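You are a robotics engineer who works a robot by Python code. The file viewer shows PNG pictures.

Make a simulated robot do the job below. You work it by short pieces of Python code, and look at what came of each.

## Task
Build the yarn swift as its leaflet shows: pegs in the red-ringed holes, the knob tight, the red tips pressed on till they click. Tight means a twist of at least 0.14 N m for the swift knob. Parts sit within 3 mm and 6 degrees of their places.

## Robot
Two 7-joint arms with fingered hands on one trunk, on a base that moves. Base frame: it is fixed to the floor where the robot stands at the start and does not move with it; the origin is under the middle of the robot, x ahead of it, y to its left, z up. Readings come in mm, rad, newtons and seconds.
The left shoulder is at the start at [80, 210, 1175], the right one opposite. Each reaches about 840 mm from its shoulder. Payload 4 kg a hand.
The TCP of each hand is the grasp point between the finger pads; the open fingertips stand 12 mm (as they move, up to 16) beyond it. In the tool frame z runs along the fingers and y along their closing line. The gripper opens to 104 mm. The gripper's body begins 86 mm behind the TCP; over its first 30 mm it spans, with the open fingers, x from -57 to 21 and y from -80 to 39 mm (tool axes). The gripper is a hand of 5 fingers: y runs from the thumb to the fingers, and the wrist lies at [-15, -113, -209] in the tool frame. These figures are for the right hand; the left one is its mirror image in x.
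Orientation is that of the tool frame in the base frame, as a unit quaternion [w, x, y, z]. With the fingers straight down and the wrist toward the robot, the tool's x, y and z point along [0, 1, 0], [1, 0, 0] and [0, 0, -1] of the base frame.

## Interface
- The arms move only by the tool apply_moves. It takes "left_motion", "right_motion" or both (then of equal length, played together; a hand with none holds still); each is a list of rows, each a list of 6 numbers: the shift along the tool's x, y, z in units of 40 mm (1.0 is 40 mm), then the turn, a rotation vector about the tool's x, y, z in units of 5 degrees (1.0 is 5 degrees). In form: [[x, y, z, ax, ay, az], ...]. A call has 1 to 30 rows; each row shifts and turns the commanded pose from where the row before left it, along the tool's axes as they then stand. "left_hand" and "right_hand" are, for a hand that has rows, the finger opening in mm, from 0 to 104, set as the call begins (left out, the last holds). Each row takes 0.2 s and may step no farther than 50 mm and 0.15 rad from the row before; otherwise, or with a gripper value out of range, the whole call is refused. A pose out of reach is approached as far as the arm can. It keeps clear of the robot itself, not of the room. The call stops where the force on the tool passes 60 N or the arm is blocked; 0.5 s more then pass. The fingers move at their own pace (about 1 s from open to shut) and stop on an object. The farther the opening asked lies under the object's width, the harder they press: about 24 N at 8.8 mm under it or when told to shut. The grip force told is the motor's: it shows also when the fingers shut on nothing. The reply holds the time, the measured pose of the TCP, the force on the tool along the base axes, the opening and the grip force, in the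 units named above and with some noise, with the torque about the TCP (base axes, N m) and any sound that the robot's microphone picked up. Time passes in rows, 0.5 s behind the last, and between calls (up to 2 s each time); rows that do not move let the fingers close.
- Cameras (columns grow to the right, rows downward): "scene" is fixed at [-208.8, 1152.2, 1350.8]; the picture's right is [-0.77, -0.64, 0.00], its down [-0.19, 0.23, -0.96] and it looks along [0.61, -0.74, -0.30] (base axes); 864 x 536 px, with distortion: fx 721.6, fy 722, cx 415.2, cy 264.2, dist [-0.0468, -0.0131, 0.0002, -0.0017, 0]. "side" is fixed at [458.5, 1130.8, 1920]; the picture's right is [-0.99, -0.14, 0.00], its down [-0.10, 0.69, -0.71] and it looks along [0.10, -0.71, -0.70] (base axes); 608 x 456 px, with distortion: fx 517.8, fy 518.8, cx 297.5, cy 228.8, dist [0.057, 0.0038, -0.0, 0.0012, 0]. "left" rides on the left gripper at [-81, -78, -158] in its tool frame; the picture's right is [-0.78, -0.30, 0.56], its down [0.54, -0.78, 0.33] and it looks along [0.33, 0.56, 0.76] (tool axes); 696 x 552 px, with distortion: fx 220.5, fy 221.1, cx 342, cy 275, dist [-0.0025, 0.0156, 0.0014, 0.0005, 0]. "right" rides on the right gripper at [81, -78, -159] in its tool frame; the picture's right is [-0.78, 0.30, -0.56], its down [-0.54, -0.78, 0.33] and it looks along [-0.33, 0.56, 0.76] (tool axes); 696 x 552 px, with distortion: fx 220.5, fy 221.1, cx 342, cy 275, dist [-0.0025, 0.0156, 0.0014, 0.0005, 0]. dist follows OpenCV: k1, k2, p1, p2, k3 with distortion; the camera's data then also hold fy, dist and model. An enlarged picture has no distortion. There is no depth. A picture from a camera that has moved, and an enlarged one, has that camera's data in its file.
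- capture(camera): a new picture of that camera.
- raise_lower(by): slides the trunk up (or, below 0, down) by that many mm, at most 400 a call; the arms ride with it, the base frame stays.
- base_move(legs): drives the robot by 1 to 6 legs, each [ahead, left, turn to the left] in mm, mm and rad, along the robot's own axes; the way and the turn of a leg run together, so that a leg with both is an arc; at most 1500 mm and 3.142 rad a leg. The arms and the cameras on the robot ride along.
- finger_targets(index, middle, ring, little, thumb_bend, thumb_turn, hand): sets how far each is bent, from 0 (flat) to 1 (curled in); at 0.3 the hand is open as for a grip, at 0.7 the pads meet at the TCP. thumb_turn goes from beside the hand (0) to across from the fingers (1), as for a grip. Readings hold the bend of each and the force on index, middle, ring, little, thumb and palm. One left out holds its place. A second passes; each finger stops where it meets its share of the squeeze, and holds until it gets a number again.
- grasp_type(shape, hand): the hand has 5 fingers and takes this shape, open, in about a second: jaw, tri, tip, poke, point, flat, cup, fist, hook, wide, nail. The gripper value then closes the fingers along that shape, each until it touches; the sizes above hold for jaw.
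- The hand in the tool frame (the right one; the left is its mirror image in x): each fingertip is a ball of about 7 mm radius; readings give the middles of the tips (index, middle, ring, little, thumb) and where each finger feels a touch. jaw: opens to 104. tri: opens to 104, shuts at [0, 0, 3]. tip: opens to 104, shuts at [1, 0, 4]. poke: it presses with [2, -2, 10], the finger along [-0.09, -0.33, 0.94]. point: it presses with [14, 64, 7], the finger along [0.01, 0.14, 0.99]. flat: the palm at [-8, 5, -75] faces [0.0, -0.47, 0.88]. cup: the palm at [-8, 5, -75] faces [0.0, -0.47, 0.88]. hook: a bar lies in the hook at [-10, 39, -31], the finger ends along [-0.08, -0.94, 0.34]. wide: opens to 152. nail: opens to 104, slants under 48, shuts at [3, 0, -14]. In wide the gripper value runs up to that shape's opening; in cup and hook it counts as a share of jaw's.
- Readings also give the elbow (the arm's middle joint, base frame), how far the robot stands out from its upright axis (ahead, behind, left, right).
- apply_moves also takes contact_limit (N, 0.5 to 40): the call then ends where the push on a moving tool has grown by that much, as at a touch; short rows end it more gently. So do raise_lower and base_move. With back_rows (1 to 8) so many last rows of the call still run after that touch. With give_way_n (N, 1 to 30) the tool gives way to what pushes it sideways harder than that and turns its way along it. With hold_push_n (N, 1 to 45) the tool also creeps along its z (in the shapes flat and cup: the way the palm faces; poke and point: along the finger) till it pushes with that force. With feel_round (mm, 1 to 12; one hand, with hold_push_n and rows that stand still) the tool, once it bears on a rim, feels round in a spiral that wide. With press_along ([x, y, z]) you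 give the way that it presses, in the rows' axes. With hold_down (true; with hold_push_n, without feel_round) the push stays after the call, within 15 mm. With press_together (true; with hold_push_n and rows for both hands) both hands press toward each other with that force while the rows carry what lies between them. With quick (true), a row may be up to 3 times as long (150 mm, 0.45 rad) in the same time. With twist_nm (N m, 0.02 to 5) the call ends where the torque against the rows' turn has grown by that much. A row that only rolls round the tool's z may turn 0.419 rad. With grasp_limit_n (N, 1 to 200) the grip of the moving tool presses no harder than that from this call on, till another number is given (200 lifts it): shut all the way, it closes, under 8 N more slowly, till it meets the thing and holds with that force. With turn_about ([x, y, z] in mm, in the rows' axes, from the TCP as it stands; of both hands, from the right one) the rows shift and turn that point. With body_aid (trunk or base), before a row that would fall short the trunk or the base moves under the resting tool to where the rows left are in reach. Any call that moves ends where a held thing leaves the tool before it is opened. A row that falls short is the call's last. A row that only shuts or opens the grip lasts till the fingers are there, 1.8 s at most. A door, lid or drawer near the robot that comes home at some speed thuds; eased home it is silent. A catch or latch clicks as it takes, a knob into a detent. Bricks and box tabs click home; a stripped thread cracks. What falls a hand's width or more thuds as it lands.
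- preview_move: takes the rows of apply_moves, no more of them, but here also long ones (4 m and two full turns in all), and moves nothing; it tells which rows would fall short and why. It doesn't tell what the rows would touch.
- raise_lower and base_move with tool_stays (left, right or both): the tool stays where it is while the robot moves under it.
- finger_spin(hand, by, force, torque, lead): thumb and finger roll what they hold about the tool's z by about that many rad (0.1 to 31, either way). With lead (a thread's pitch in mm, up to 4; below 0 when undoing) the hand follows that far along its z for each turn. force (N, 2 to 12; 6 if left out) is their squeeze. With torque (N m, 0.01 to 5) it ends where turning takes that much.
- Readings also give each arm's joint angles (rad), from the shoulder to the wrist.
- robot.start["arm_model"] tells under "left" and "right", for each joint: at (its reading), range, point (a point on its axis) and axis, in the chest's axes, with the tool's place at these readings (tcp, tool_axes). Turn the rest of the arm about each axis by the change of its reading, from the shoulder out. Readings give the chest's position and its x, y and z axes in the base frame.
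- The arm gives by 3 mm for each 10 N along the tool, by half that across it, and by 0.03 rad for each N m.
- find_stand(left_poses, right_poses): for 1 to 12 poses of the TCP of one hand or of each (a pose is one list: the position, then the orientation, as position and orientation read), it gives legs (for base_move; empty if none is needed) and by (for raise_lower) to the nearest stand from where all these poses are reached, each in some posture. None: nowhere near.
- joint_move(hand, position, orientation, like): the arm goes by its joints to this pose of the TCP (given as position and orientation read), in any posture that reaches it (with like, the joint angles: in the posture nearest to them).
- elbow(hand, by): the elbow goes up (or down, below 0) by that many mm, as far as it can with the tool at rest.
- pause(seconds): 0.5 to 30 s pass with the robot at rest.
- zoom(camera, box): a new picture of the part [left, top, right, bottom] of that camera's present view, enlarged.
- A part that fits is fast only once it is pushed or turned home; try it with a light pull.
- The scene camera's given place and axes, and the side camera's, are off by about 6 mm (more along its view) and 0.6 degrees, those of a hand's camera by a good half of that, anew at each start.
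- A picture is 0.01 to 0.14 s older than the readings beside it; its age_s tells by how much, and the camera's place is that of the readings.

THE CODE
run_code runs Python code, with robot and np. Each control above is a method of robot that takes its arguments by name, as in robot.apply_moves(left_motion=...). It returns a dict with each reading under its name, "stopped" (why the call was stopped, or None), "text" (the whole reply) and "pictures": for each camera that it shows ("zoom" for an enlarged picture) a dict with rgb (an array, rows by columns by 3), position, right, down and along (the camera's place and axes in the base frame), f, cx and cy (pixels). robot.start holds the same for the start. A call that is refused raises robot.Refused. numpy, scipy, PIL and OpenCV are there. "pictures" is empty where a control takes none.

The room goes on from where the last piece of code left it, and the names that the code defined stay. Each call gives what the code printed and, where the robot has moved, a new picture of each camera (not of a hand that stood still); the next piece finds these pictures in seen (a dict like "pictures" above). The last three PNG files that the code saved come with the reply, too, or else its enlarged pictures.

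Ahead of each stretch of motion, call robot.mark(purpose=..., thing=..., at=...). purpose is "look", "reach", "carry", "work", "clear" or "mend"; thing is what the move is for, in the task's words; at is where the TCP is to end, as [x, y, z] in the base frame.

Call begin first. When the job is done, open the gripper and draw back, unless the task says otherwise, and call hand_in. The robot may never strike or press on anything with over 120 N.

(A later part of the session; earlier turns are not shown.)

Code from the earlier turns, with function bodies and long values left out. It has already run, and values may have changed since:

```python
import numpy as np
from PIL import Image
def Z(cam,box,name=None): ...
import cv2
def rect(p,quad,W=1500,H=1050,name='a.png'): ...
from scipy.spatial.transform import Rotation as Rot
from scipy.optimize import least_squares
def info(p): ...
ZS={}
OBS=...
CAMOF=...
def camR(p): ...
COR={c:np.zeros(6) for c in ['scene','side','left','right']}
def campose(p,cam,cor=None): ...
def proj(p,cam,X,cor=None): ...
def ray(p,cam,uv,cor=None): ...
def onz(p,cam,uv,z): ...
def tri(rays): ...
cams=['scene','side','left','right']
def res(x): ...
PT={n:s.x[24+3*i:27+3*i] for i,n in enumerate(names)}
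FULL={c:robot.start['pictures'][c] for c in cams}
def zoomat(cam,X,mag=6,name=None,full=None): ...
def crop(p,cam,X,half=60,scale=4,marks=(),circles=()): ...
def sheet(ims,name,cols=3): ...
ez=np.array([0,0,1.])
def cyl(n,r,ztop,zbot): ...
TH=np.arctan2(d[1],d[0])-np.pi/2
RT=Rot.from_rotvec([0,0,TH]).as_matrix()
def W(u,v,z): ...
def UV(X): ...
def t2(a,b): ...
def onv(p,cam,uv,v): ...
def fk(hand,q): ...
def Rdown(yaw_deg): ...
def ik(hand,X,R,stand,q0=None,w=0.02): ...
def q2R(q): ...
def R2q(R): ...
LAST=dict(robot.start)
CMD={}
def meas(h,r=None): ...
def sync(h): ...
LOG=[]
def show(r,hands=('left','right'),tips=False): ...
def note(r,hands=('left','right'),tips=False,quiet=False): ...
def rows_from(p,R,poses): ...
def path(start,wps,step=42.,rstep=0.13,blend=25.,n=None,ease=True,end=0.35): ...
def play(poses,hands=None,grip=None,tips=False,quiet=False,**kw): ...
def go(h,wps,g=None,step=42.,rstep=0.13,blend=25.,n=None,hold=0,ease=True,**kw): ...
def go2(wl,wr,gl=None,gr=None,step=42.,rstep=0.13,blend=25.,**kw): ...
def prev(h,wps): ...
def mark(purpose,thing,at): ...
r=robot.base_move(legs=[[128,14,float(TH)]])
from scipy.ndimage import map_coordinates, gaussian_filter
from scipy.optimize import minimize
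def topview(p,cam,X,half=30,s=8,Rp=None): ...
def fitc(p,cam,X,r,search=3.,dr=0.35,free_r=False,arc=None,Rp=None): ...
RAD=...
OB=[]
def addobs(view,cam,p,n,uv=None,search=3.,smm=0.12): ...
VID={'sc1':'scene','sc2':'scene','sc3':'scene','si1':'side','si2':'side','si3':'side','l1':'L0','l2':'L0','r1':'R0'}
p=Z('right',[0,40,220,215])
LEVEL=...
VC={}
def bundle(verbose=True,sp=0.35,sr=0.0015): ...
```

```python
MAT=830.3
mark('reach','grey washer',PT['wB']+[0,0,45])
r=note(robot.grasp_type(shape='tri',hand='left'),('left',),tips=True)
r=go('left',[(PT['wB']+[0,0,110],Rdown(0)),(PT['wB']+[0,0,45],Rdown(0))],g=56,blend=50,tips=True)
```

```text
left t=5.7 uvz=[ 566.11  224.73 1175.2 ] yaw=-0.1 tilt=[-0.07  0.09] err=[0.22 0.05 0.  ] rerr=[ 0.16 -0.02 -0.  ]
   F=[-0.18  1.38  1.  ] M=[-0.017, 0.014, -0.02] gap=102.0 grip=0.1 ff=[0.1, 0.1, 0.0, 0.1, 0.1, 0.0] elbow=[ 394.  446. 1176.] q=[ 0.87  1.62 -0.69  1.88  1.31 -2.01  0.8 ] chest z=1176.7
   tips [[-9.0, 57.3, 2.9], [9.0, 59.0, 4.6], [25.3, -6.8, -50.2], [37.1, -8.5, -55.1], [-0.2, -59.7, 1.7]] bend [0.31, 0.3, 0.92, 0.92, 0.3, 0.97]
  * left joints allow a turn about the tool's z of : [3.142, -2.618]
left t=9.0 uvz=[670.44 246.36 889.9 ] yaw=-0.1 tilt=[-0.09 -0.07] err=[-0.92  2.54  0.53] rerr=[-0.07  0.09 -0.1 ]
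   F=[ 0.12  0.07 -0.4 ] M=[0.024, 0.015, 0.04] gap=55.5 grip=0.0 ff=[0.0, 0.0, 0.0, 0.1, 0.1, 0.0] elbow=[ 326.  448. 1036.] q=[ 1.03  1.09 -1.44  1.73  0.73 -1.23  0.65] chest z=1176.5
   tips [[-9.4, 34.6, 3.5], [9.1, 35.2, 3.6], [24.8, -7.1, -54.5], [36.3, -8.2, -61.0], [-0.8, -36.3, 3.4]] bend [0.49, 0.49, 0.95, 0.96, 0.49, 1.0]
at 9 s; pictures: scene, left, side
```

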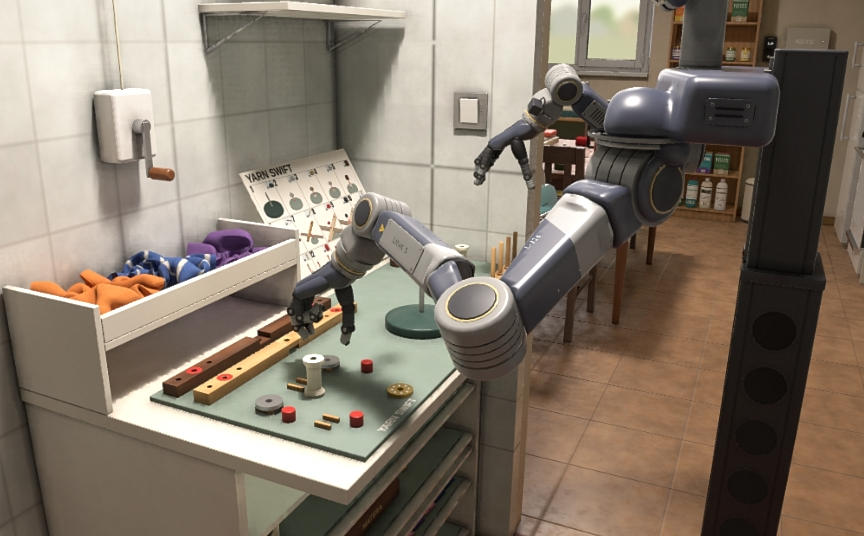

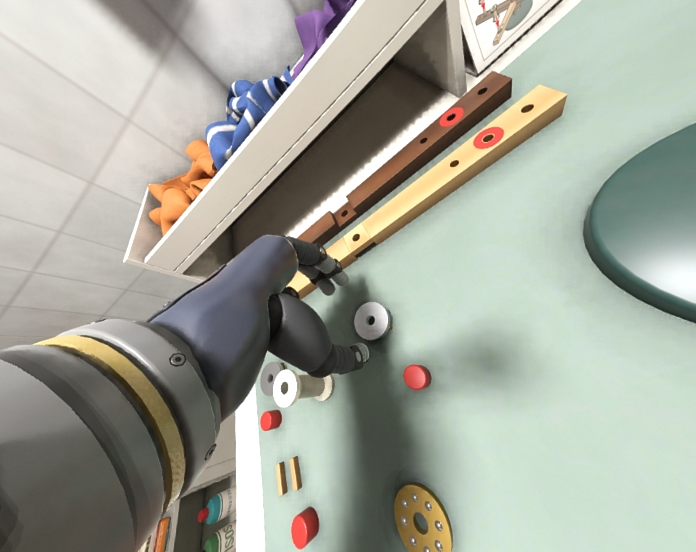

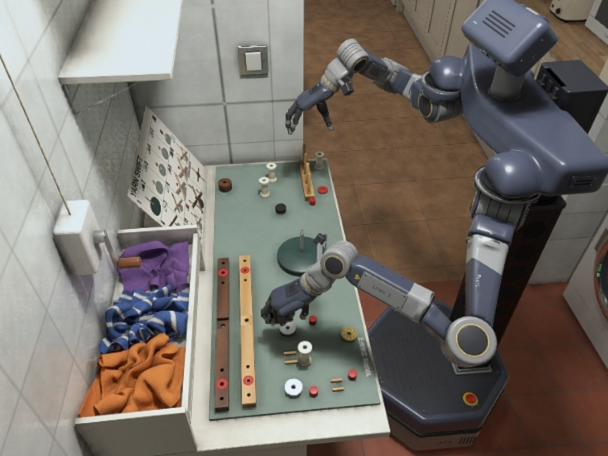

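```python
FULL.update(seen)
def tipsW(h,r=None):
    r=LAST if r is None else r
    p,R=meas(h,r); return p+np.array(r[h+'_fingertips'])@R.T
def balls(h,p,rad=7,idx=(0,1,4)):
    out=[]
    for t in tipsW(h)[list(idx)]:
        n=t-p['position']; out.append((t,rad,n/np.linalg.norm(n)))
    return out
X=meas('left')[0]
ims=[]
for cam,half,sc in[('left',270,2),('scene',265,2),('side',180,3)]:
    p=zoomat(cam,X-[0,0,10],mag=5 if cam=='left' else 6); ZS['h_'+cam]=p
    ims.append(crop(p,cam,X-[0,0,10],half=half,scale=sc,circles=balls('left',p)+[(PT['wB'],20)])[0])
for i in range(3): Image.fromarray(ims[i]).save(f'z{i+1}.png')
```

```text
at 9 s; pictures: z1.png, z2.png, z3.png
```

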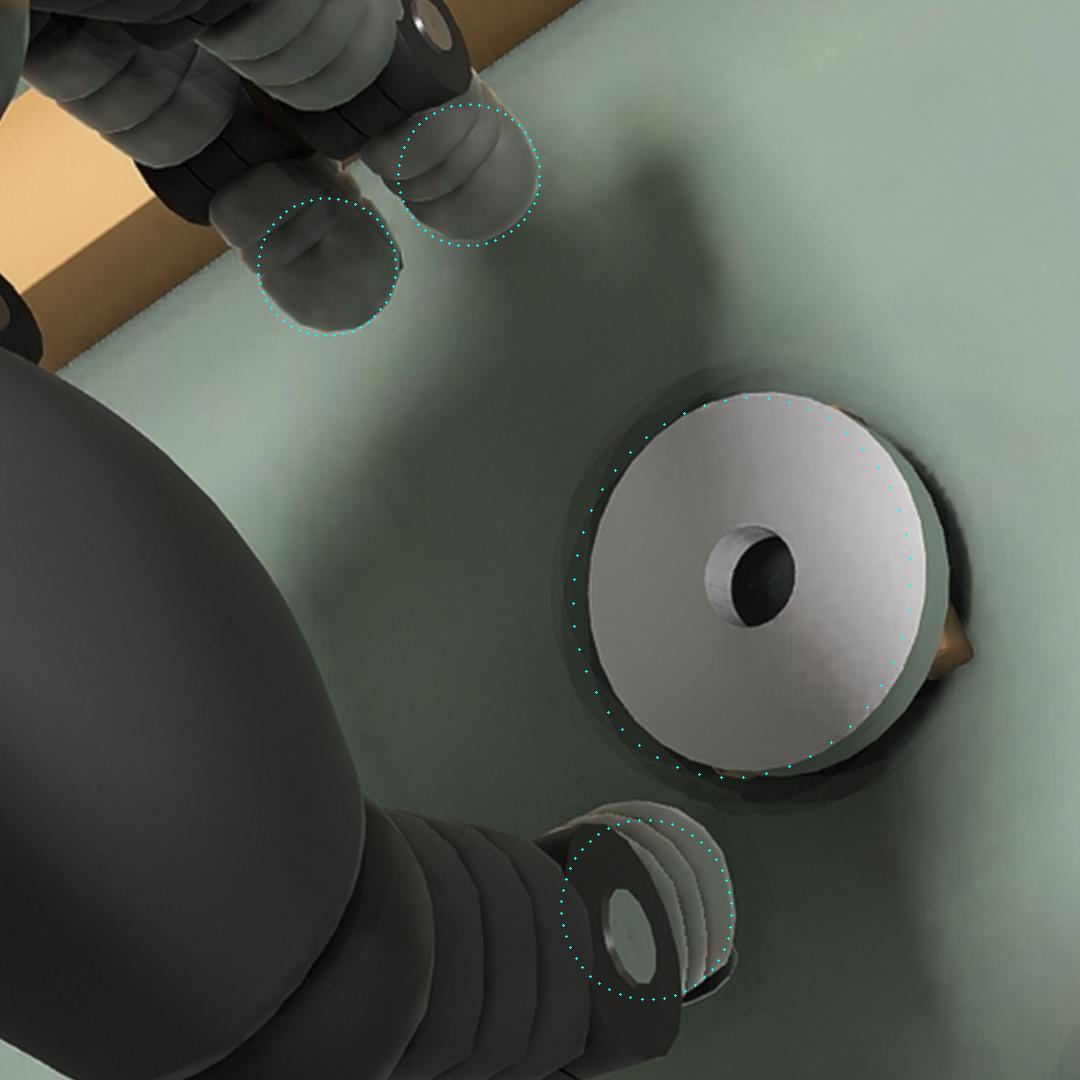

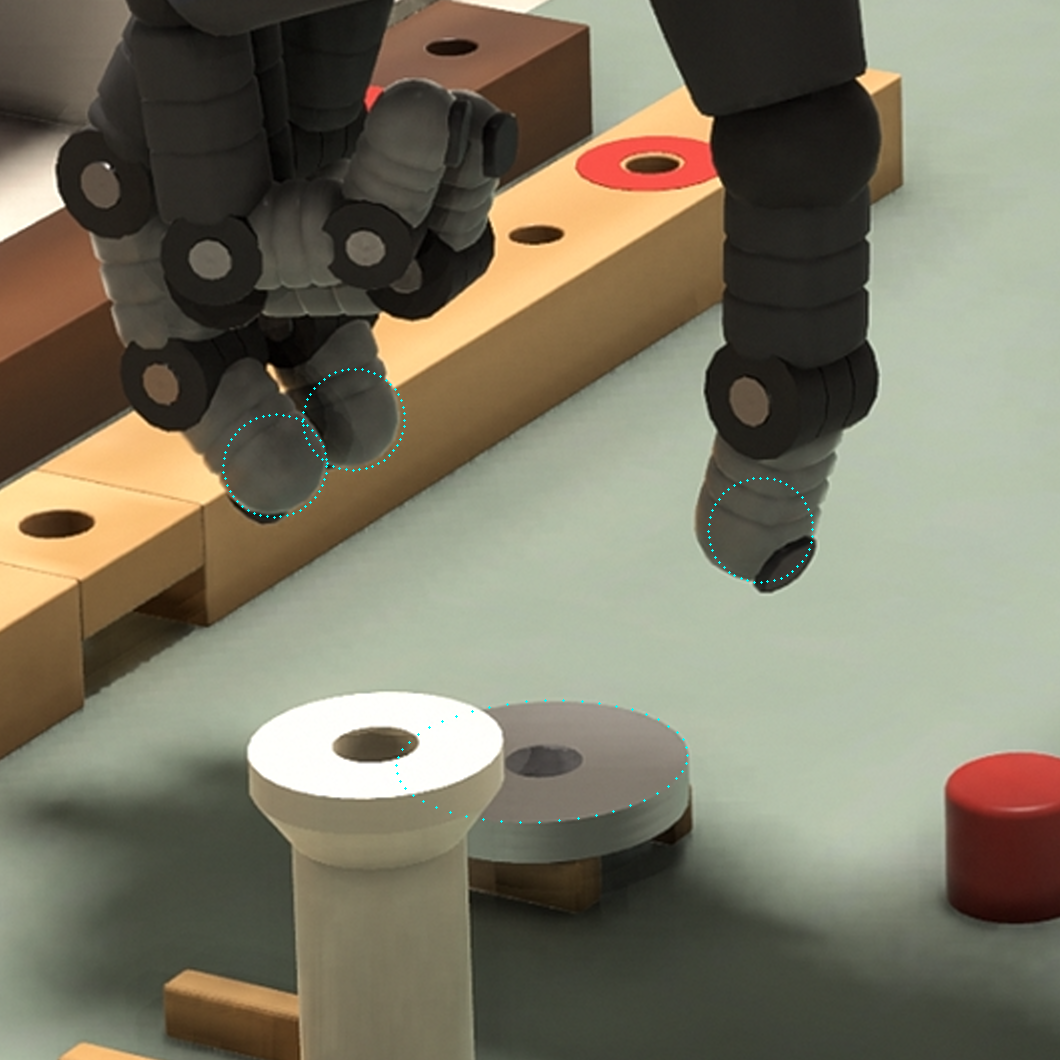

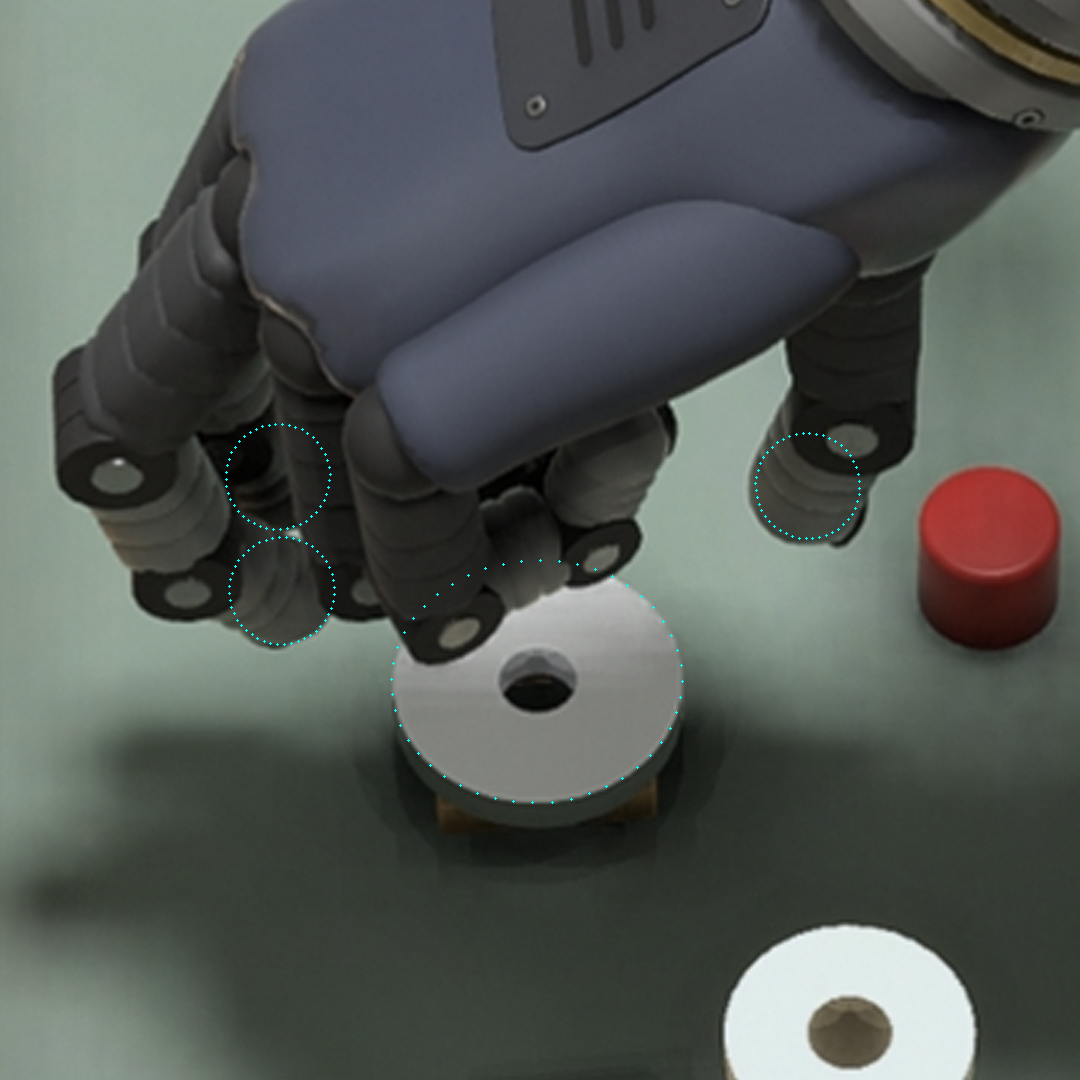

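```python
FIX=[]
def fitball(p,cam,t,rad=6.9,arc=(0,360),search=1.5):
    n=t-p['position']; n/=np.linalg.norm(n)
    a=np.array(p['right'])-n*(n@p['right']); a/=np.linalg.norm(a); b=np.cross(n,a)
    C,s_,_=fitc(p,cam,t,rad,search=search,arc=arc,Rp=np.c_[a,b,n]); return C,s_,np.array([a@(C-t),b@(C-t)])
T=tipsW('left')
for cam,i,arc in[('left',0,(-10,130)),('left',1,(10,160)),('scene',1,(0,170)),('scene',0,(-10,100)),('side',1,(30,130))]:
    p=ZS['h_'+cam]; C,s_,d=fitball(p,cam,T[i],arc=arc); print(cam,i,s_,d)
    FIX.append((cam,info(p),T[i],proj(p,cam,C),(0.3 if cam=='left' else 0.6)*p['f']/np.linalg.norm(C-p['position'])))
for n in['wB','brg','sL','lc','l4','l5','l6','d4','d5','d6']:
    p=zoomat('left',PT[n],mag=4); addobs('L2','left',p,n,search=3.5)
def bundle(verbose=True,sp=0.35,sr=0.0015):
    nm=sorted({o[3] for o in OB}); vs=sorted({o[0] for o in OB if o[1] in('left','right')})
    groups={}
    for o in OB: groups.setdefault((o[0],o[1],(o[2]['f'],o[2]['cx'],o[2]['cy'])),[]).append(o)
    G=[(k[0],k[1],v[0][2],[nm.index(o[3]) for o in v],np.array([o[4] for o in v]),np.array([o[5] for o in v])[:,None]) for k,v in groups.items()]
    nv=len(vs)
    def res(x):
        cor={c:x[6*i:6*i+6] for i,c in enumerate(cams)}; V=x[24:24+6*nv].reshape(-1,6); P=x[24+6*nv:].reshape(-1,3); r=[]
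        for view,cam,g,idx,uv,sig in G:
            cc=cor[cam]+(V[vs.index(view)] if view in vs else 0)
            r.append(((proj(g,cam,P[idx],{cam:cc})-uv)/sig).ravel())
        for cam,g,X,uv,sig in FIX: r.append((proj(g,cam,X,cor)-uv)/sig)
        for c in cams:
            s=1 if c in('scene','side') else 0.55
            r.append(cor[c][:3]/(np.array([3.5,3.5,8])*s)); r.append(cor[c][3:]/(np.radians(0.4)*s))
        r.append((V/np.array([sp]*3+[sr]*3)).ravel())
        for L in LEVEL:
            zs=P[[nm.index(n) for n in L],2]; r.append((zs-zs.mean())/0.15)
        a,b=P[nm.index('axT')],P[nm.index('axB')]; r.append((a-b)[:2]/0.8)
        return np.concatenate(r)
    x0=np.r_[np.concatenate([COR[c] for c in cams]),np.concatenate([VC.get(v,np.zeros(6)) for v in vs]),np.array([PT[n] for n in nm]).ravel()]
    s=least_squares(res,x0,x_scale=np.r_[np.tile([1,1,1,.002,.002,.002],4+nv),np.ones(3*len(nm))],loss='soft_l1',ftol=1e-5)
    for i,c in enumerate(cams): COR[c]=s.x[6*i:6*i+6]; print(c,COR[c][:3],np.degrees(COR[c][3:]))
    for i,v in enumerate(vs):
        VC[v]=s.x[24+6*i:30+6*i]; print(' ',v,VC[v][:3],np.degrees(VC[v][3:]))
    P=s.x[24+6*nv:].reshape(-1,3)
    sd=np.sqrt(np.diag(np.linalg.inv(s.jac.T@s.jac)))[24+6*nv:].reshape(-1,3)
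    for i,n in enumerate(nm):
        if verbose is True or n in verbose: print(n,UV(P[i]),'moved',UV(P[i]-PT[n]),'sd',sd[i])
        PT[n]=P[i]
    print('rms',np.sqrt(np.mean(s.fun**2)))
    for view,cam,g,n,uv,sig in OB:
        e=(proj(g,cam,PT[n],{cam:COR[cam]+VC.get(view,0)})-uv)/sig
        if np.abs(e).max()>3: print('  outlier',view,n,e)
    print('fix',[((proj(g,cam,X)-uv)/sig).round(1).tolist() for cam,g,X,uv,sig in FIX])
bundle(['axT','wA','wB','brg','lc','spc','p1'])
Image.fromarray(np.zeros((8,8,3),np.uint8)).save('z1.png')
```

```text
left 0 1.4770123106604498 [-0.45 -0.74]
left 1 3.257333147983033 [ 0.46 -0.38]
scene 1 2.246444227904013 [-0.76  0.63]
scene 0 1.7975913786815243 [-1.11 -0.62]
side 1 2.715126377978199 [-0.64  0.65]
scene [1.38 3.58 0.45] [ 0.15  0.28 -0.27]
side [-0.05  3.67  2.95] [ 0.13 -0.07  0.26]
left [-0.67  0.36 -7.73] [-0.14  0.11  0.3 ]
right [0.8  0.74 0.8 ] [-0.32  0.07 -0.22]
  L0 [ 0.13 -0.23  0.06] [0.01 0.   0.  ]
  L1 [ 0.15 -0.01 -0.02] [ 0.    0.16 -0.  ]
  L2 [-0.48  0.19 -0.05] [-0.02 -0.09  0.02]
  R0 [-0.1   0.23  0.07] [-0.09  0.02 -0.01]
  R1 [ 0.11 -0.07 -0.24] [ 0.03 -0.13 -0.  ]
  R2 [ 0.02 -0.1   0.15] [ 0.    0.09 -0.01]
axT [610.37   4.18 942.79] moved [-0.95 -0.42  0.06] sd [0.66 0.74 0.93]
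brg [521.29 271.33 837.32] moved [-0.6  -0.45  0.03] sd [0.43 0.42 0.61]
lc [771.04 215.58 850.26] moved [-0.74 -0.7   0.02] sd [0.41 0.46 0.61]
p1 [ 560.3  -255.74  925.26] moved [-1.22 -0.44  0.04] sd [0.8  0.81 0.64]
spc [ 826.6  -326.8   854.78] moved [-1.38 -0.75  0.03] sd [0.89 0.9  0.63]
wA [670.76 402.81 844.39] moved [-0.45 -0.64  0.02] sd [0.48 0.43 0.61]
wB [670.72 243.19 844.39] moved [-0.63 -0.63  0.02] sd [0.39 0.4  0.6 ]
rms 0.5036417584126123
fix [[1.4, 0.7], [-1.4, -0.5], [-0.2, -0.8], [0.3, 1.3], [0.1, -0.1]]
at 9 s; pictures: z1.png
```

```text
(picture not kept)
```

```python
def nopic(): 
    pass
sync('left')
G=PT['wB']+W(-0.8,0,0); G[2]=845.0
mark('reach','grey washer',G)
r=go('left',[(G+[0,0,18],Rdown(0)),(G,Rdown(0))],step=16,tips=True)
r=play({'left':[CMD['left']]},grip={'left':25},grasp_limit_n=12,tips=True)
```

```text
* left joints allow a turn about the tool's z of : [3.142, -2.618]
left t=10.3 uvz=[670.53 241.7  845.4 ] yaw=-0.1 tilt=[-0.23  0.11] err=[ 0.61 -1.49  0.4 ] rerr=[ 0.11  0.23 -0.1 ]
   F=[ 0.17  0.27 -0.5 ] M=[0.007, -0.012, 0.01] gap=55.5 grip=0.0 ff=[0.0, 0.0, 0.0, 0.0, 0.0, 0.1] elbow=[ 316.  439. 1018.] q=[ 1.04  1.01 -1.52  1.68  0.64 -1.14  0.66] chest z=1176.4
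   tips [[-9.4, 34.6, 3.5], [9.1, 35.2, 3.6], [24.8, -7.1, -54.5], [36.3, -8.2, -61.0], [-0.8, -36.3, 3.4]] bend [0.49, 0.49, 0.95, 0.96, 0.49, 1.0]
  * left_mean force : [0.13, -0.13, 0.29]
  * left_touch : [[-5.7, 17.8, 3.6], [6.6, 19.0, 3.9], None, None, [0.5, -19.7, 3.3]]
  * right_mean force : [-0.13, 0.21, 0.08]
  * left joints allow a turn about the tool's z of : [3.142, -2.618]
left t=11.6 uvz=[670.12 241.7  845.4 ] yaw=-0.1 tilt=[-0.07  0.09] err=[ 0.2  -1.49  0.4 ] rerr=[ 0.09  0.07 -0.1 ]
   F=[ 0.48  0.29 -0.5 ] M=[-0.058, -0.027, 0.03] gap=32.8 grip=11.8 ff=[4.9, 5.7, 0.0, 0.1, 10.2, 0.0] elbow=[ 317.  436. 1016.] q=[ 1.05  1.01 -1.52  1.68  0.64 -1.14  0.66] chest z=1176.4
   tips [[-8.9, 22.0, 3.8], [9.0, 22.4, 3.6], [24.8, -6.8, -60.3], [35.9, -7.5, -65.5], [-0.5, -24.2, 3.0]] bend [0.58, 0.58, 0.98, 1.0, 0.57, 1.0]
at 12 s; pictures: scene, left, side
```

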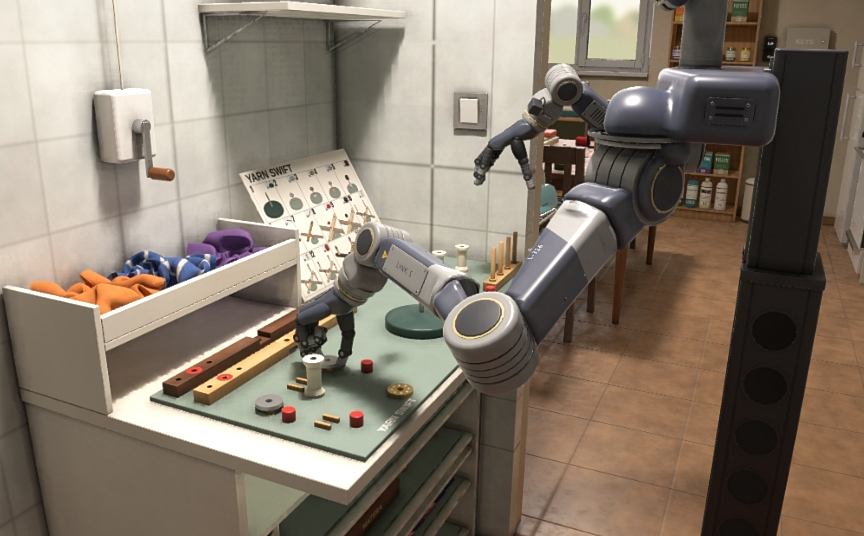

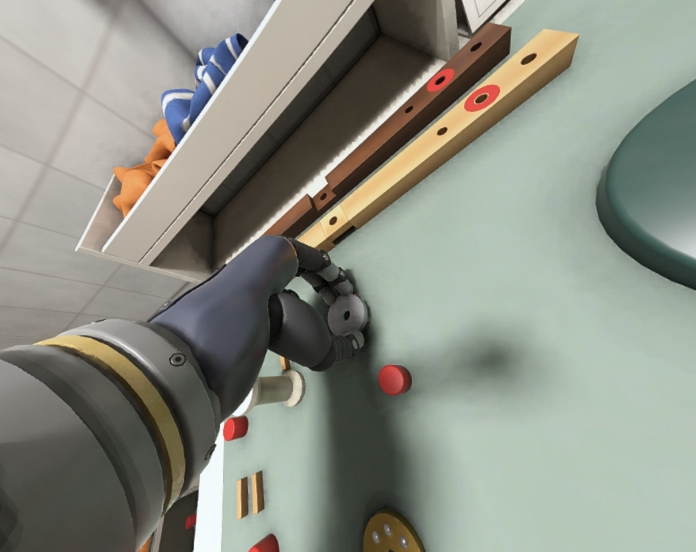

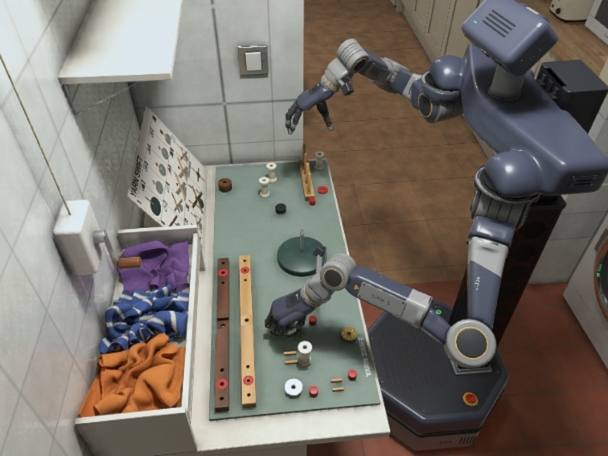

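```python
FULL.update(seen)
def look(h,X,camlist=None,circles=(),marks=(),name='z1.png',mm=40,mag=6,bl=False,size=540):
    ims=[]; out={}
    for cam in (camlist or [h,'scene','side']):
        full=robot.capture(camera=cam)['pictures'][cam]; FULL[cam]=full
        p=zoomat(cam,X,mag=mag,full=full); out[cam]=p
        k=p['f']/((np.array(X)-p['position'])@p['along'])
        half=int(mm*k); sc=size/(2*half)
        uv=proj(p,cam,np.array(X,float)); x0,y0=uv-half
        im=cv2.warpAffine(p['rgb'],np.array([[sc,0,-x0*sc],[0,sc,-y0*sc]]),(size,size),flags=cv2.INTER_CUBIC)
        T=lambda q:(np.atleast_2d(q)-[x0,y0])*sc
        for c in list(circles)+(balls(h,p) if bl else []):
            C,r=np.array(c[0],float),c[1]; n=np.array(c[2],float) if len(c)>2 else ez
            a=np.cross(n,[0,1,0.]);a/=np.linalg.norm(a);b=np.cross(n,a)
            th=np.linspace(0,2*np.pi,int(np.clip(r*3,16,48)),endpoint=False)
            for w in T(proj(p,cam,C+r*(np.outer(np.cos(th),a)+np.outer(np.sin(th),b)))): cv2.circle(im,(int(round(w[0]*16)),int(round(w[1]*16))),14,(0,255,255),-1,cv2.LINE_AA,4)
        for m in marks:
            w=T(proj(p,cam,np.array(m,float)))[0]; cv2.drawMarker(im,(int(round(w[0])),int(round(w[1]))),(0,255,0),cv2.MARKER_CROSS,12,1)
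        ims.append(im); out[cam+'_T']=(x0,y0,sc)
    sheet(ims,name); return out
L=look('left',PT['wB'],circles=[(PT['wB'],20),(PT['wB'],5.3)],bl=True)
```

```text
at 12 s; pictures: z1.png
```

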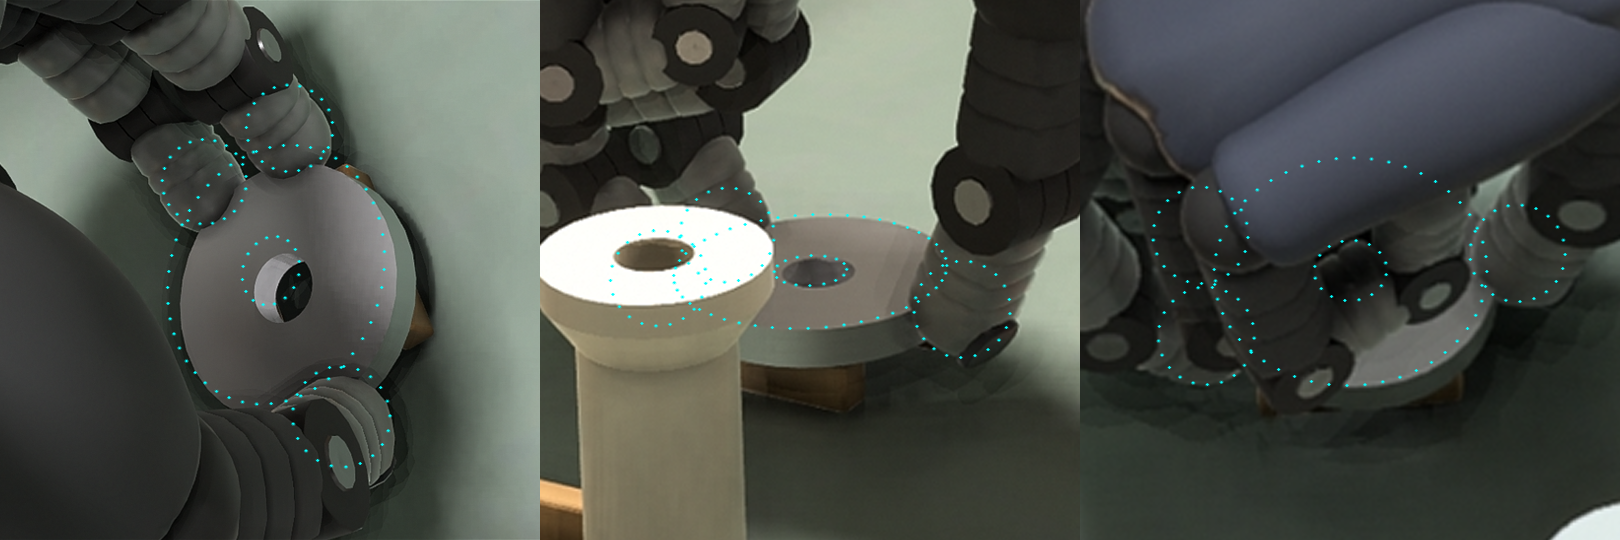

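```python
MOUNT={}
for h in('left','right'):
    p,R=meas(h,robot.start); c=robot.start['pictures'][h]
    MOUNT[h]=(R.T@(c['position']-p),R.T@camR(c)); print(h,MOUNT[h][0])
def tcp_from(h,c):
    R=camR(c)@MOUNT[h][1].T; return c['position']-R@MOUNT[h][0],R
for c in(seen['left'],L['left'],FULL['left']):
    p,R=tcp_from('left',c); print(UV(p),np.degrees(RT.T@Rot.from_matrix(R@meas('left')[1].T).as_rotvec()),c['age_s'])
p,R=tcp_from('left',ZS['h_left']); print(UV(p))
for cam in('left','scene'):
    C,s_,_=fitc(L[cam],cam,PT['wB'],[5.3,20],search=4); print(cam,UV(C-PT['wB']),s_)
for n in['lc','l4','l5','d5']:
    p=zoomat('left',PT[n],mag=4); C,s_,_=fitc(p,'left',PT[n],RAD[n],search=4); print(n,UV(C-PT[n]),s_)
C,s_,_=fitc(FULL['left'],'left',PT['wB'],[5.3,20],search=4); print('full',UV(C-PT['wB']),s_)
Image.fromarray(L['left']['rgb']).save('z1.png')
```

```text
left [ -80.7   -78.14 -156.78]
right [  81.53  -76.83 -159.07]
[668.17 241.31 845.47] [-0.06  0.21  0.01] 0.045
[668.17 241.31 845.47] [-0.06  0.21  0.01] 0.045
[668.17 241.31 845.47] [-0.06  0.21  0.01] 0.045
[669.71 244.2  891.5 ]
left [-3.76 -1.08  0.  ] 2.217694062085213
scene [-1.43  0.14  0.  ] 1.2948833028655131
lc [-3.99 -1.07  0.  ] 4.3146082418598475
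l4 [-4.07  0.99  0.  ] 4.582394500945513
l5 [-3.99  1.5   0.  ] 3.7268433562260297
d5 [-5.16  1.55  0.  ] 2.8166200350632824
full [-3.16 -0.84  0.  ] 1.0000918663012806
at 12 s; pictures: z1.png
```

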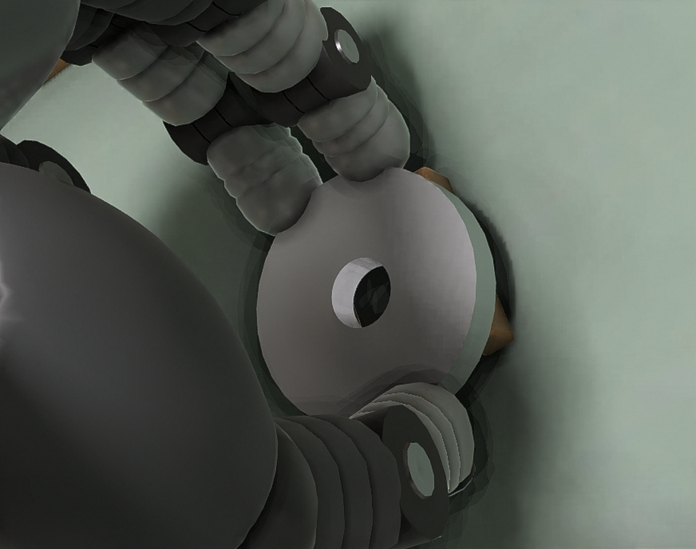

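```python
def orth(M): U,_,Vt=np.linalg.svd(M); return U@Vt
NOM={'left':(np.array([-81,-78,-158.]),MOUNT['left'][1]),'right':(np.array([81,-78,-159.]),MOUNT['right'][1])}
def regeom(p,h,pose):
    q=dict(p); P,R=pose; Rc=R@NOM[h][1]
    q['position']=P+R@NOM[h][0]; q['right'],q['down'],q['along']=Rc.T; q['tcp']=P; return q
VP={'L0':meas('left',robot.start),'R0':meas('right',robot.start),'R1':meas('right',LOG[0]),'L1':meas('left',LOG[1]),'R2':meas('right',LOG[1]),'L2':meas('left',LOG[3]),'L3':meas('left',LOG[-1])}
print([l['time_s'] for l in LOG])
for n in['lc','l4','l5','l6','d4','d5','d6']:
    p=regeom(zoomat('left',PT[n],mag=4),'left',VP['L3']); addobs('L3','left',p,n,search=4)
addobs('L3','left',regeom(L['left'],'left',VP['L3']),'wB',search=4)
OB=[(v,c,regeom(g,c,VP[v]) if v in VP else g,n,uv,s) for v,c,g,n,uv,s in OB]
FIX0=list(FIX)
FIX=[(c,regeom(g,c,VP['L2']) if c=='left' else g,X,uv,s) for c,g,X,uv,s in FIX0]
def vgeom(g,v):  # view correction about the TCP, in bench axes
    if not np.any(v): return g
    q=dict(g); D=Rot.from_rotvec(RT@v[3:]).as_matrix()
    q['position']=g['tcp']+RT@v[:3]+D@(g['position']-g['tcp'])
    for k in('right','down','along'): q[k]=D@g[k]
    return q
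VC={}
def bundle(verbose=True,sp=0.8,sr=0.002):
    nm=sorted({o[3] for o in OB}); vs=sorted({o[0] for o in OB if o[1] in('left','right')})
    groups={}
    for o in OB: groups.setdefault((o[0],o[1],(o[2]['f'],o[2]['cx'],o[2]['cy'])),[]).append(o)
    G=[(k[0],k[1],v[0][2],[nm.index(o[3]) for o in v],np.array([o[4] for o in v]),np.array([o[5] for o in v])[:,None]) for k,v in groups.items()]
    nv=len(vs)
    def res(x):
        cor={c:x[6*i:6*i+6] for i,c in enumerate(cams)}; V=x[24:24+6*nv].reshape(-1,6); P=x[24+6*nv:].reshape(-1,3); r=[]
        for view,cam,g,idx,uv,sig in G:
            if view in vs: g=vgeom(g,V[vs.index(view)])
            r.append(((proj(g,cam,P[idx],cor)-uv)/sig).ravel())
        for f in FIX:
            cam,g,X,uv,sig=f[:5]
            if len(f)>5 and f[5] in vs: X=X+RT@V[vs.index(f[5])][:3]
            r.append((proj(g,cam,X,cor)-uv)/sig)
        for c in cams:
            s=1 if c in('scene','side') else 0.55
            r.append(cor[c][:3]/(np.array([3.5,3.5,8])*s)); r.append(cor[c][3:]/(np.radians(0.4)*s))
        r.append((V/np.array([sp]*3+[sr]*3)).ravel())
        for L in LEVEL:
            zs=P[[nm.index(n) for n in L],2]; r.append((zs-zs.mean())/0.15)
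        a,b=P[nm.index('axT')],P[nm.index('axB')]; r.append((a-b)[:2]/0.8)
        return np.concatenate(r)
    x0=np.r_[np.concatenate([COR[c] for c in cams]),np.concatenate([VC.get(v,np.zeros(6)) for v in vs]),np.array([PT[n] for n in nm]).ravel()]
    s=least_squares(res,x0,x_scale=np.r_[np.tile([1,1,1,.002,.002,.002],4+nv),np.ones(3*len(nm))],loss='soft_l1',ftol=1e-5)
    for i,c in enumerate(cams): COR[c]=s.x[6*i:6*i+6]; print(c,COR[c][:3],np.degrees(COR[c][3:]))
    for i,v in enumerate(vs):
        VC[v]=s.x[24+6*i:30+6*i]; print(' ',v,VC[v][:3],np.degrees(VC[v][3:]))
    P=s.x[24+6*nv:].reshape(-1,3)
    sd=np.sqrt(np.diag(np.linalg.inv(s.jac.T@s.jac)))[24+6*nv:].reshape(-1,3)
    for i,n in enumerate(nm):
        if verbose is True or n in verbose: print(n,UV(P[i]),'moved',UV(P[i]-PT[n]),'sd',sd[i])
        PT[n]=P[i]
    print('rms',np.sqrt(np.mean(s.fun**2)))
    for view,cam,g,n,uv,sig in OB:
        e=(proj(vgeom(g,VC[view]) if view in VC else g,cam,PT[n])-uv)/sig
        if np.abs(e).max()>3: print('  outlier',view,n,e)
FIX=[f+(('L2',) if f[0]!='left' else ()) for f in FIX]
bundle(['axT','wA','wB','brg','lc','spc','p1'])
Image.fromarray(np.zeros((8,8,3),np.uint8)).save('z1.png')
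```

```text
[2.9, 4.8, 5.7, 9.0, 10.3, 11.6]
scene [ 1.54  3.44 -0.39] [ 0.15  0.31 -0.25]
side [-0.51  2.8   2.13] [ 0.13 -0.05  0.29]
left [ 0.56 -0.27 -9.06] [-0.21  0.13  0.35]
right [2.16 1.28 1.78] [-0.44  0.09 -0.1 ]
  L0 [ 0.63 -0.32 -1.05] [ 0.01 -0.06 -0.01]
  L1 [-0.1   0.87  0.14] [0.01 0.06 0.01]
  L2 [-0.18 -0.64  0.21] [0.05 0.01 0.02]
  L3 [0.01 0.51 0.6 ] [-0.08  0.06 -0.03]
  R0 [-0.16 -0.02 -0.35] [-0.03 -0.    0.07]
  R1 [-0.   -0.75  0.39] [ 0.07  0.07 -0.04]
  R2 [-0.02  0.3   0.  ] [-0.05 -0.03 -0.03]
axT [610.12   2.69 942.5 ] moved [-0.25 -1.49 -0.3 ] sd [0.83 0.9  1.02]
brg [521.09 270.35 836.9 ] moved [-0.2  -0.98 -0.42] sd [0.6  0.65 0.78]
lc [771.18 214.38 849.92] moved [ 0.14 -1.2  -0.35] sd [0.63 0.71 0.76]
p1 [ 559.83 -257.58  924.96] moved [-0.47 -1.84 -0.3 ] sd [1.05 1.1  0.76]
spc [ 826.45 -328.77  854.4 ] moved [-0.15 -1.96 -0.38] sd [1.24 1.22 0.78]
wA [670.84 401.94 844.  ] moved [ 0.07 -0.86 -0.39] sd [0.64 0.75 0.76]
wB [670.64 242.12 843.99] moved [-0.07 -1.07 -0.4 ] sd [0.57 0.65 0.76]
rms 0.6567119493021314
  outlier L3 wB [-0.67 -9.  ]
at 12 s; pictures: z1.png
```

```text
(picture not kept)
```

```python
OB=[o for o in OB if not(o[0]=='L3' and o[3]=='wB')]
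def fitcyl(p,cam,X,r,z1,z2,search=3.,free_r=False,sides=(1,-1)):
    """lateral offset of an upright cylinder's outline; returns unit normal n (level) and the offset along it"""
    img=gaussian_filter(np.sqrt(p['rgb'].astype(float)),(0.6,0.6,0))
    o,_=campose(p,cam); d=np.array([X[0]-o[0],X[1]-o[1],0.]); D=np.linalg.norm(d); d/=D; n=np.array([-d[1],d[0],0])
    zs=np.linspace(z1,z2,30)
    def sc(t,rr,dr=0.3):
        tot=0
        for s in sides:
            e=[]
            for q in(rr-dr,rr+dr):
                w=t+s*q/np.sqrt(1-(q/D)**2)
                uv=proj(p,cam,np.c_[np.full(30,X[0]+n[0]*w),np.full(30,X[1]+n[1]*w),zs])
                e.append(np.stack([map_coordinates(img[...,c],[uv[:,1],uv[:,0]],order=1,mode='nearest') for c in range(3)],1))
            tot+=np.mean(np.linalg.norm(e[0]-e[1],axis=1)**0.7)
        return tot/len(sides)
    best=max((sc(t,rr),t,rr) for t in np.arange(-search,search,0.05) for rr in (np.arange(r-0.6,r+0.61,0.1) if free_r else [r]))
    return n,best[1],best[0],best[2]
def cross_lines(X,ls,w=None):
    A=np.array([l[0][:2] for l in ls]); b=np.array([l[1] for l in ls]); w=np.ones(len(ls)) if w is None else np.array(w,float)
    x=np.linalg.lstsq(A*w[:,None],b*w,rcond=None)[0]; return np.array(X)+[x[0],x[1],0],A@x-b
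AX=PT['axT'].copy()
ls=[]
for k,cam,v in[('sc2','scene',None),('si3','side',None),('l2','left','L0'),('l3','left','L1'),('r4','right','R2')]:
    p=ZS[k] if v is None else vgeom(regeom(ZS[k],cam,VP[v]),VC[v])
    l=fitcyl(p,cam,AX,5,880,922,free_r=True); print(k,UV(l[0]),np.round(l[1:],2)); ls.append(l)
AX,e=cross_lines(AX,ls,[2,1,1,1,1]); print(UV(AX),e)
def hz(h,X,mag=6,v=None):
    full=robot.capture(camera=h)['pictures'][h]
    p=zoomat(h,X,mag=mag,full=regeom(full,h,meas(h))); return regeom(p,h,meas(h))
p=regeom(L['left'],'left',meas('left')); P,R=meas('left')
X0=PT['wB'].copy(); X0[2]-=VC['L3'][2]
C,s_,_=fitc(p,'left',X0,[5.3,20],search=4); INH=R.T@(C-P); print('washer top centre in tool',INH,s_)
tgt=AX-Rdown(0)@[INH[0],INH[1],0]; tgt[2]=AX[2]+INH[2]+6+9
mark('carry','grey washer',tgt)
P0_=CMD['left'][0]
r=go('left',[(P0_+[0,0,60],Rdown(0)),(tgt+W(15,60,14),Rdown(0)),(tgt,Rdown(0))],step=36,blend=40,tips=True)
```

```text
sc2 [0.91 0.42 0.  ] [0.1  2.37 4.9 ]
si3 [ 0.99 -0.11  0.  ] [0.5  0.49 5.1 ]
l2 [0.21 0.98 0.  ] [-0.25  0.5   5.1 ]
l3 [0.74 0.68 0.  ] [-0.05  0.64  5.  ]
r4 [-0.85  0.52  0.  ] [-0.4   0.86  5.  ]
[610.43   2.32 942.5 ] [ 0.03 -0.15 -0.05  0.03 -0.06]
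washer top centre in tool [ 0.24 -0.52  2.01] 2.6381298439756846
  * left_touch : [[-5.9, 18.0, 4.5], [6.7, 19.3, 4.5], None, None, [-0.1, -18.6, 3.4]]
  * left joints allow a turn about the tool's z of : [3.665, -2.094]
left t=14.9 uvz=[611.97   1.02 960.9 ] yaw=-0.1 tilt=[-0.07  0.09] err=[ 1.02 -1.06  1.4 ] rerr=[ 0.09  0.07 -0.1 ]
   F=[-0.27  0.17  0.  ] M=[-0.019, -0.036, -0.01] gap=32.4 grip=13.0 ff=[5.1, 5.8, 0.1, 0.0, 10.5, 0.1] elbow=[ 477.  306. 1080.] q=[ 0.27  1.26 -1.33  1.78  0.66 -1.72  1.29] chest z=1175.5
   tips [[-8.9, 22.0, 3.8], [9.0, 22.4, 3.6], [24.8, -4.3, -66.4], [36.3, -6.1, -70.3], [-0.1, -25.0, 3.4]] bend [0.58, 0.58, 1.0, 1.0, 0.57, 1.0]
at 15 s; pictures: scene, left, side
```

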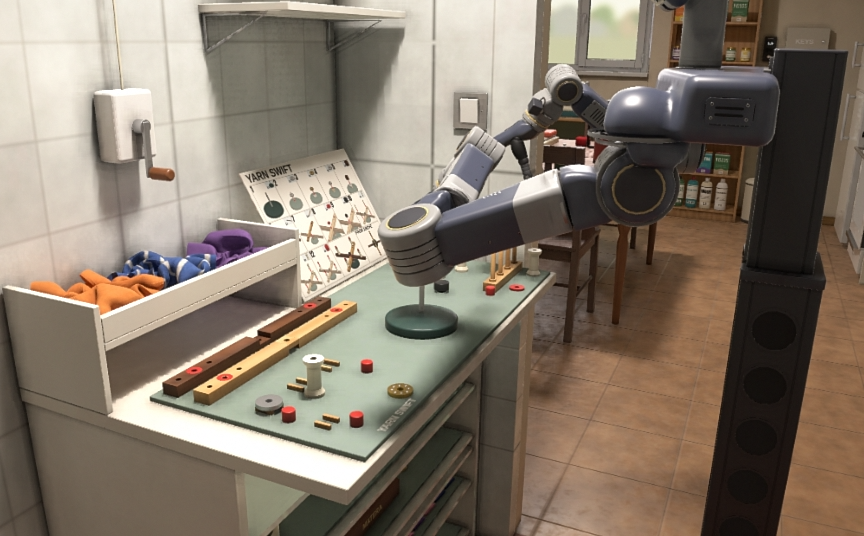

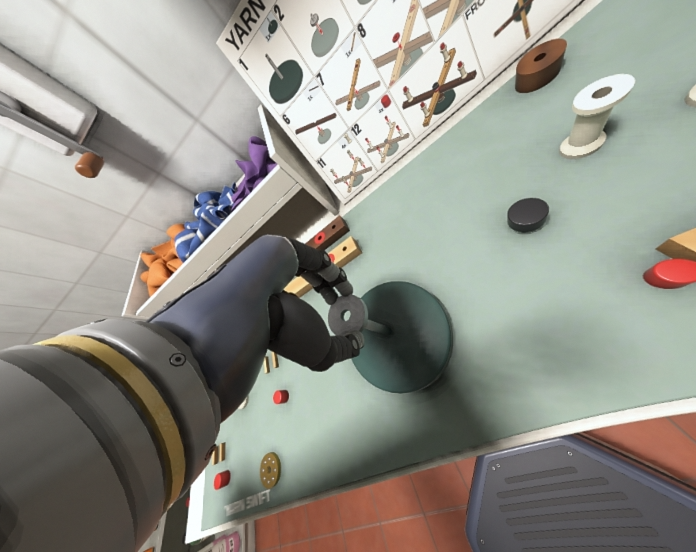

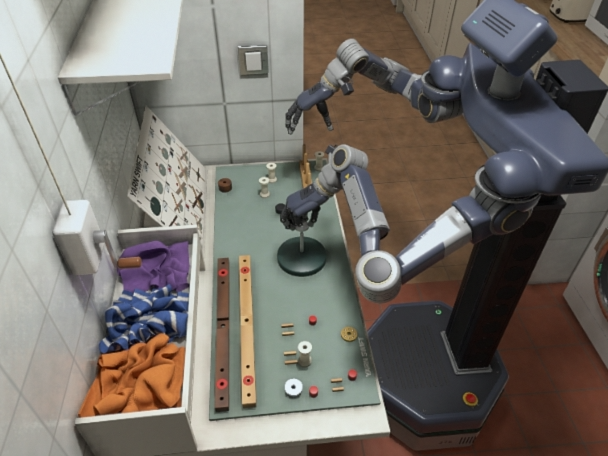

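```python
def getz(cam,X,mag=6):
    if cam in('left','right'): return hz(cam,X,mag)
    return zoomat(cam,X,mag=mag,full=robot.start['pictures'][cam])
def draw(p,cam,X,mm,circles=(),marks=(),size=540,gain=1.):
    k=p['f']/((np.array(X)-p['position'])@p['along']); half=mm*k; sc=size/(2*half)
    x0,y0=proj(p,cam,np.array(X,float))-half
    im=cv2.warpAffine(p['rgb'],np.array([[sc,0,-x0*sc],[0,sc,-y0*sc]]),(size,size),flags=cv2.INTER_CUBIC)
    if gain!=1: im=(255*(im/255.)**(1/gain)).astype(np.uint8)
    T=lambda q:(np.atleast_2d(q)-[x0,y0])*sc
    for c in circles:
        C,r=np.array(c[0],float),c[1]; n=np.array(c[2],float) if len(c)>2 else ez
        a=np.cross(n,[0,1,0.]);a/=np.linalg.norm(a);b=np.cross(n,a)
        th=np.linspace(0,2*np.pi,int(np.clip(r*3,16,60)),endpoint=False)
        for w in T(proj(p,cam,C+r*(np.outer(np.cos(th),a)+np.outer(np.sin(th),b)))): cv2.circle(im,(int(round(w[0]*16)),int(round(w[1]*16))),14,(0,255,255),-1,cv2.LINE_AA,4)
    for m in marks:
        w=T(proj(p,cam,np.array(m,float)))[0]; cv2.drawMarker(im,(int(round(w[0])),int(round(w[1]))),(0,255,0),cv2.MARKER_CROSS,12,1)
    return im
def look(X,camlist,circles=(),marks=(),mm=40,mag=6,name='z1.png',gain=1.3,size=540):
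    out={c:getz(c,X,mag) for c in camlist}
    sheet([draw(out[c],c,X,mm,circles,marks,size,gain) for c in camlist],name); return out
def atz(X,z): return np.array([X[0],X[1],z],float)
P,R=meas('left'); Cw=P+R@INH
L=look(atz(AX,945),['left','right','side'],circles=[(Cw,20),(Cw,5.3),(AX,3.2),(atz(AX,927.5),5),(atz(AX,857),5)],mm=42,mag=5)
C,s_,_=fitc(L['left'],'left',Cw,[5.3,20],search=2.5); print('left: washer',UV(C-AX),s_,R.T@(C-P))
l=fitcyl(L['left'],'left',AX,5,865,905); print('left: axle',UV(l[0]),l[1:])
l=fitcyl(L['right'],'right',AX,5,880,922); print('right: axle',UV(l[0]),l[1:])
C2,s_,_=fitc(L['right'],'right',Cw,[5.3,20],search=2.5); print('right: washer',UV(C2-AX),s_)
p=getz('left',atz(AX,850),mag=3.5); Cb,s_,rb=fitc(p,'left',atz(AX,MAT+0.5),70,search=2,arc=(150,300),free_r=False); print('base',UV(Cb-AX),s_,rb)
Image.fromarray(draw(p,'left',atz(AX,850),90,[(atz(AX,MAT),70),(atz(AX,847),70),(atz(AX,857),5)],size=900,gain=1.5)).save('z2.png')
```

```text
left: washer [ 0.63 -1.29 16.4 ] 2.0525240583924926 [-0.   -0.91  2.01]
left: axle [-0.73  0.69  0.  ] (np.float64(0.19999999999998863), np.float64(1.8043756546787901), 5)
right: axle [-0.86  0.52  0.  ] (np.float64(-1.000000000000007), np.float64(2.1130795261896), 5)
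right: washer [ 1.22 -2.67 16.4 ] 1.5696969645640682
base [   0.88   -1.09 -111.7 ] 1.7313862590522155 70
at 15 s; pictures: z1.png, z2.png
```

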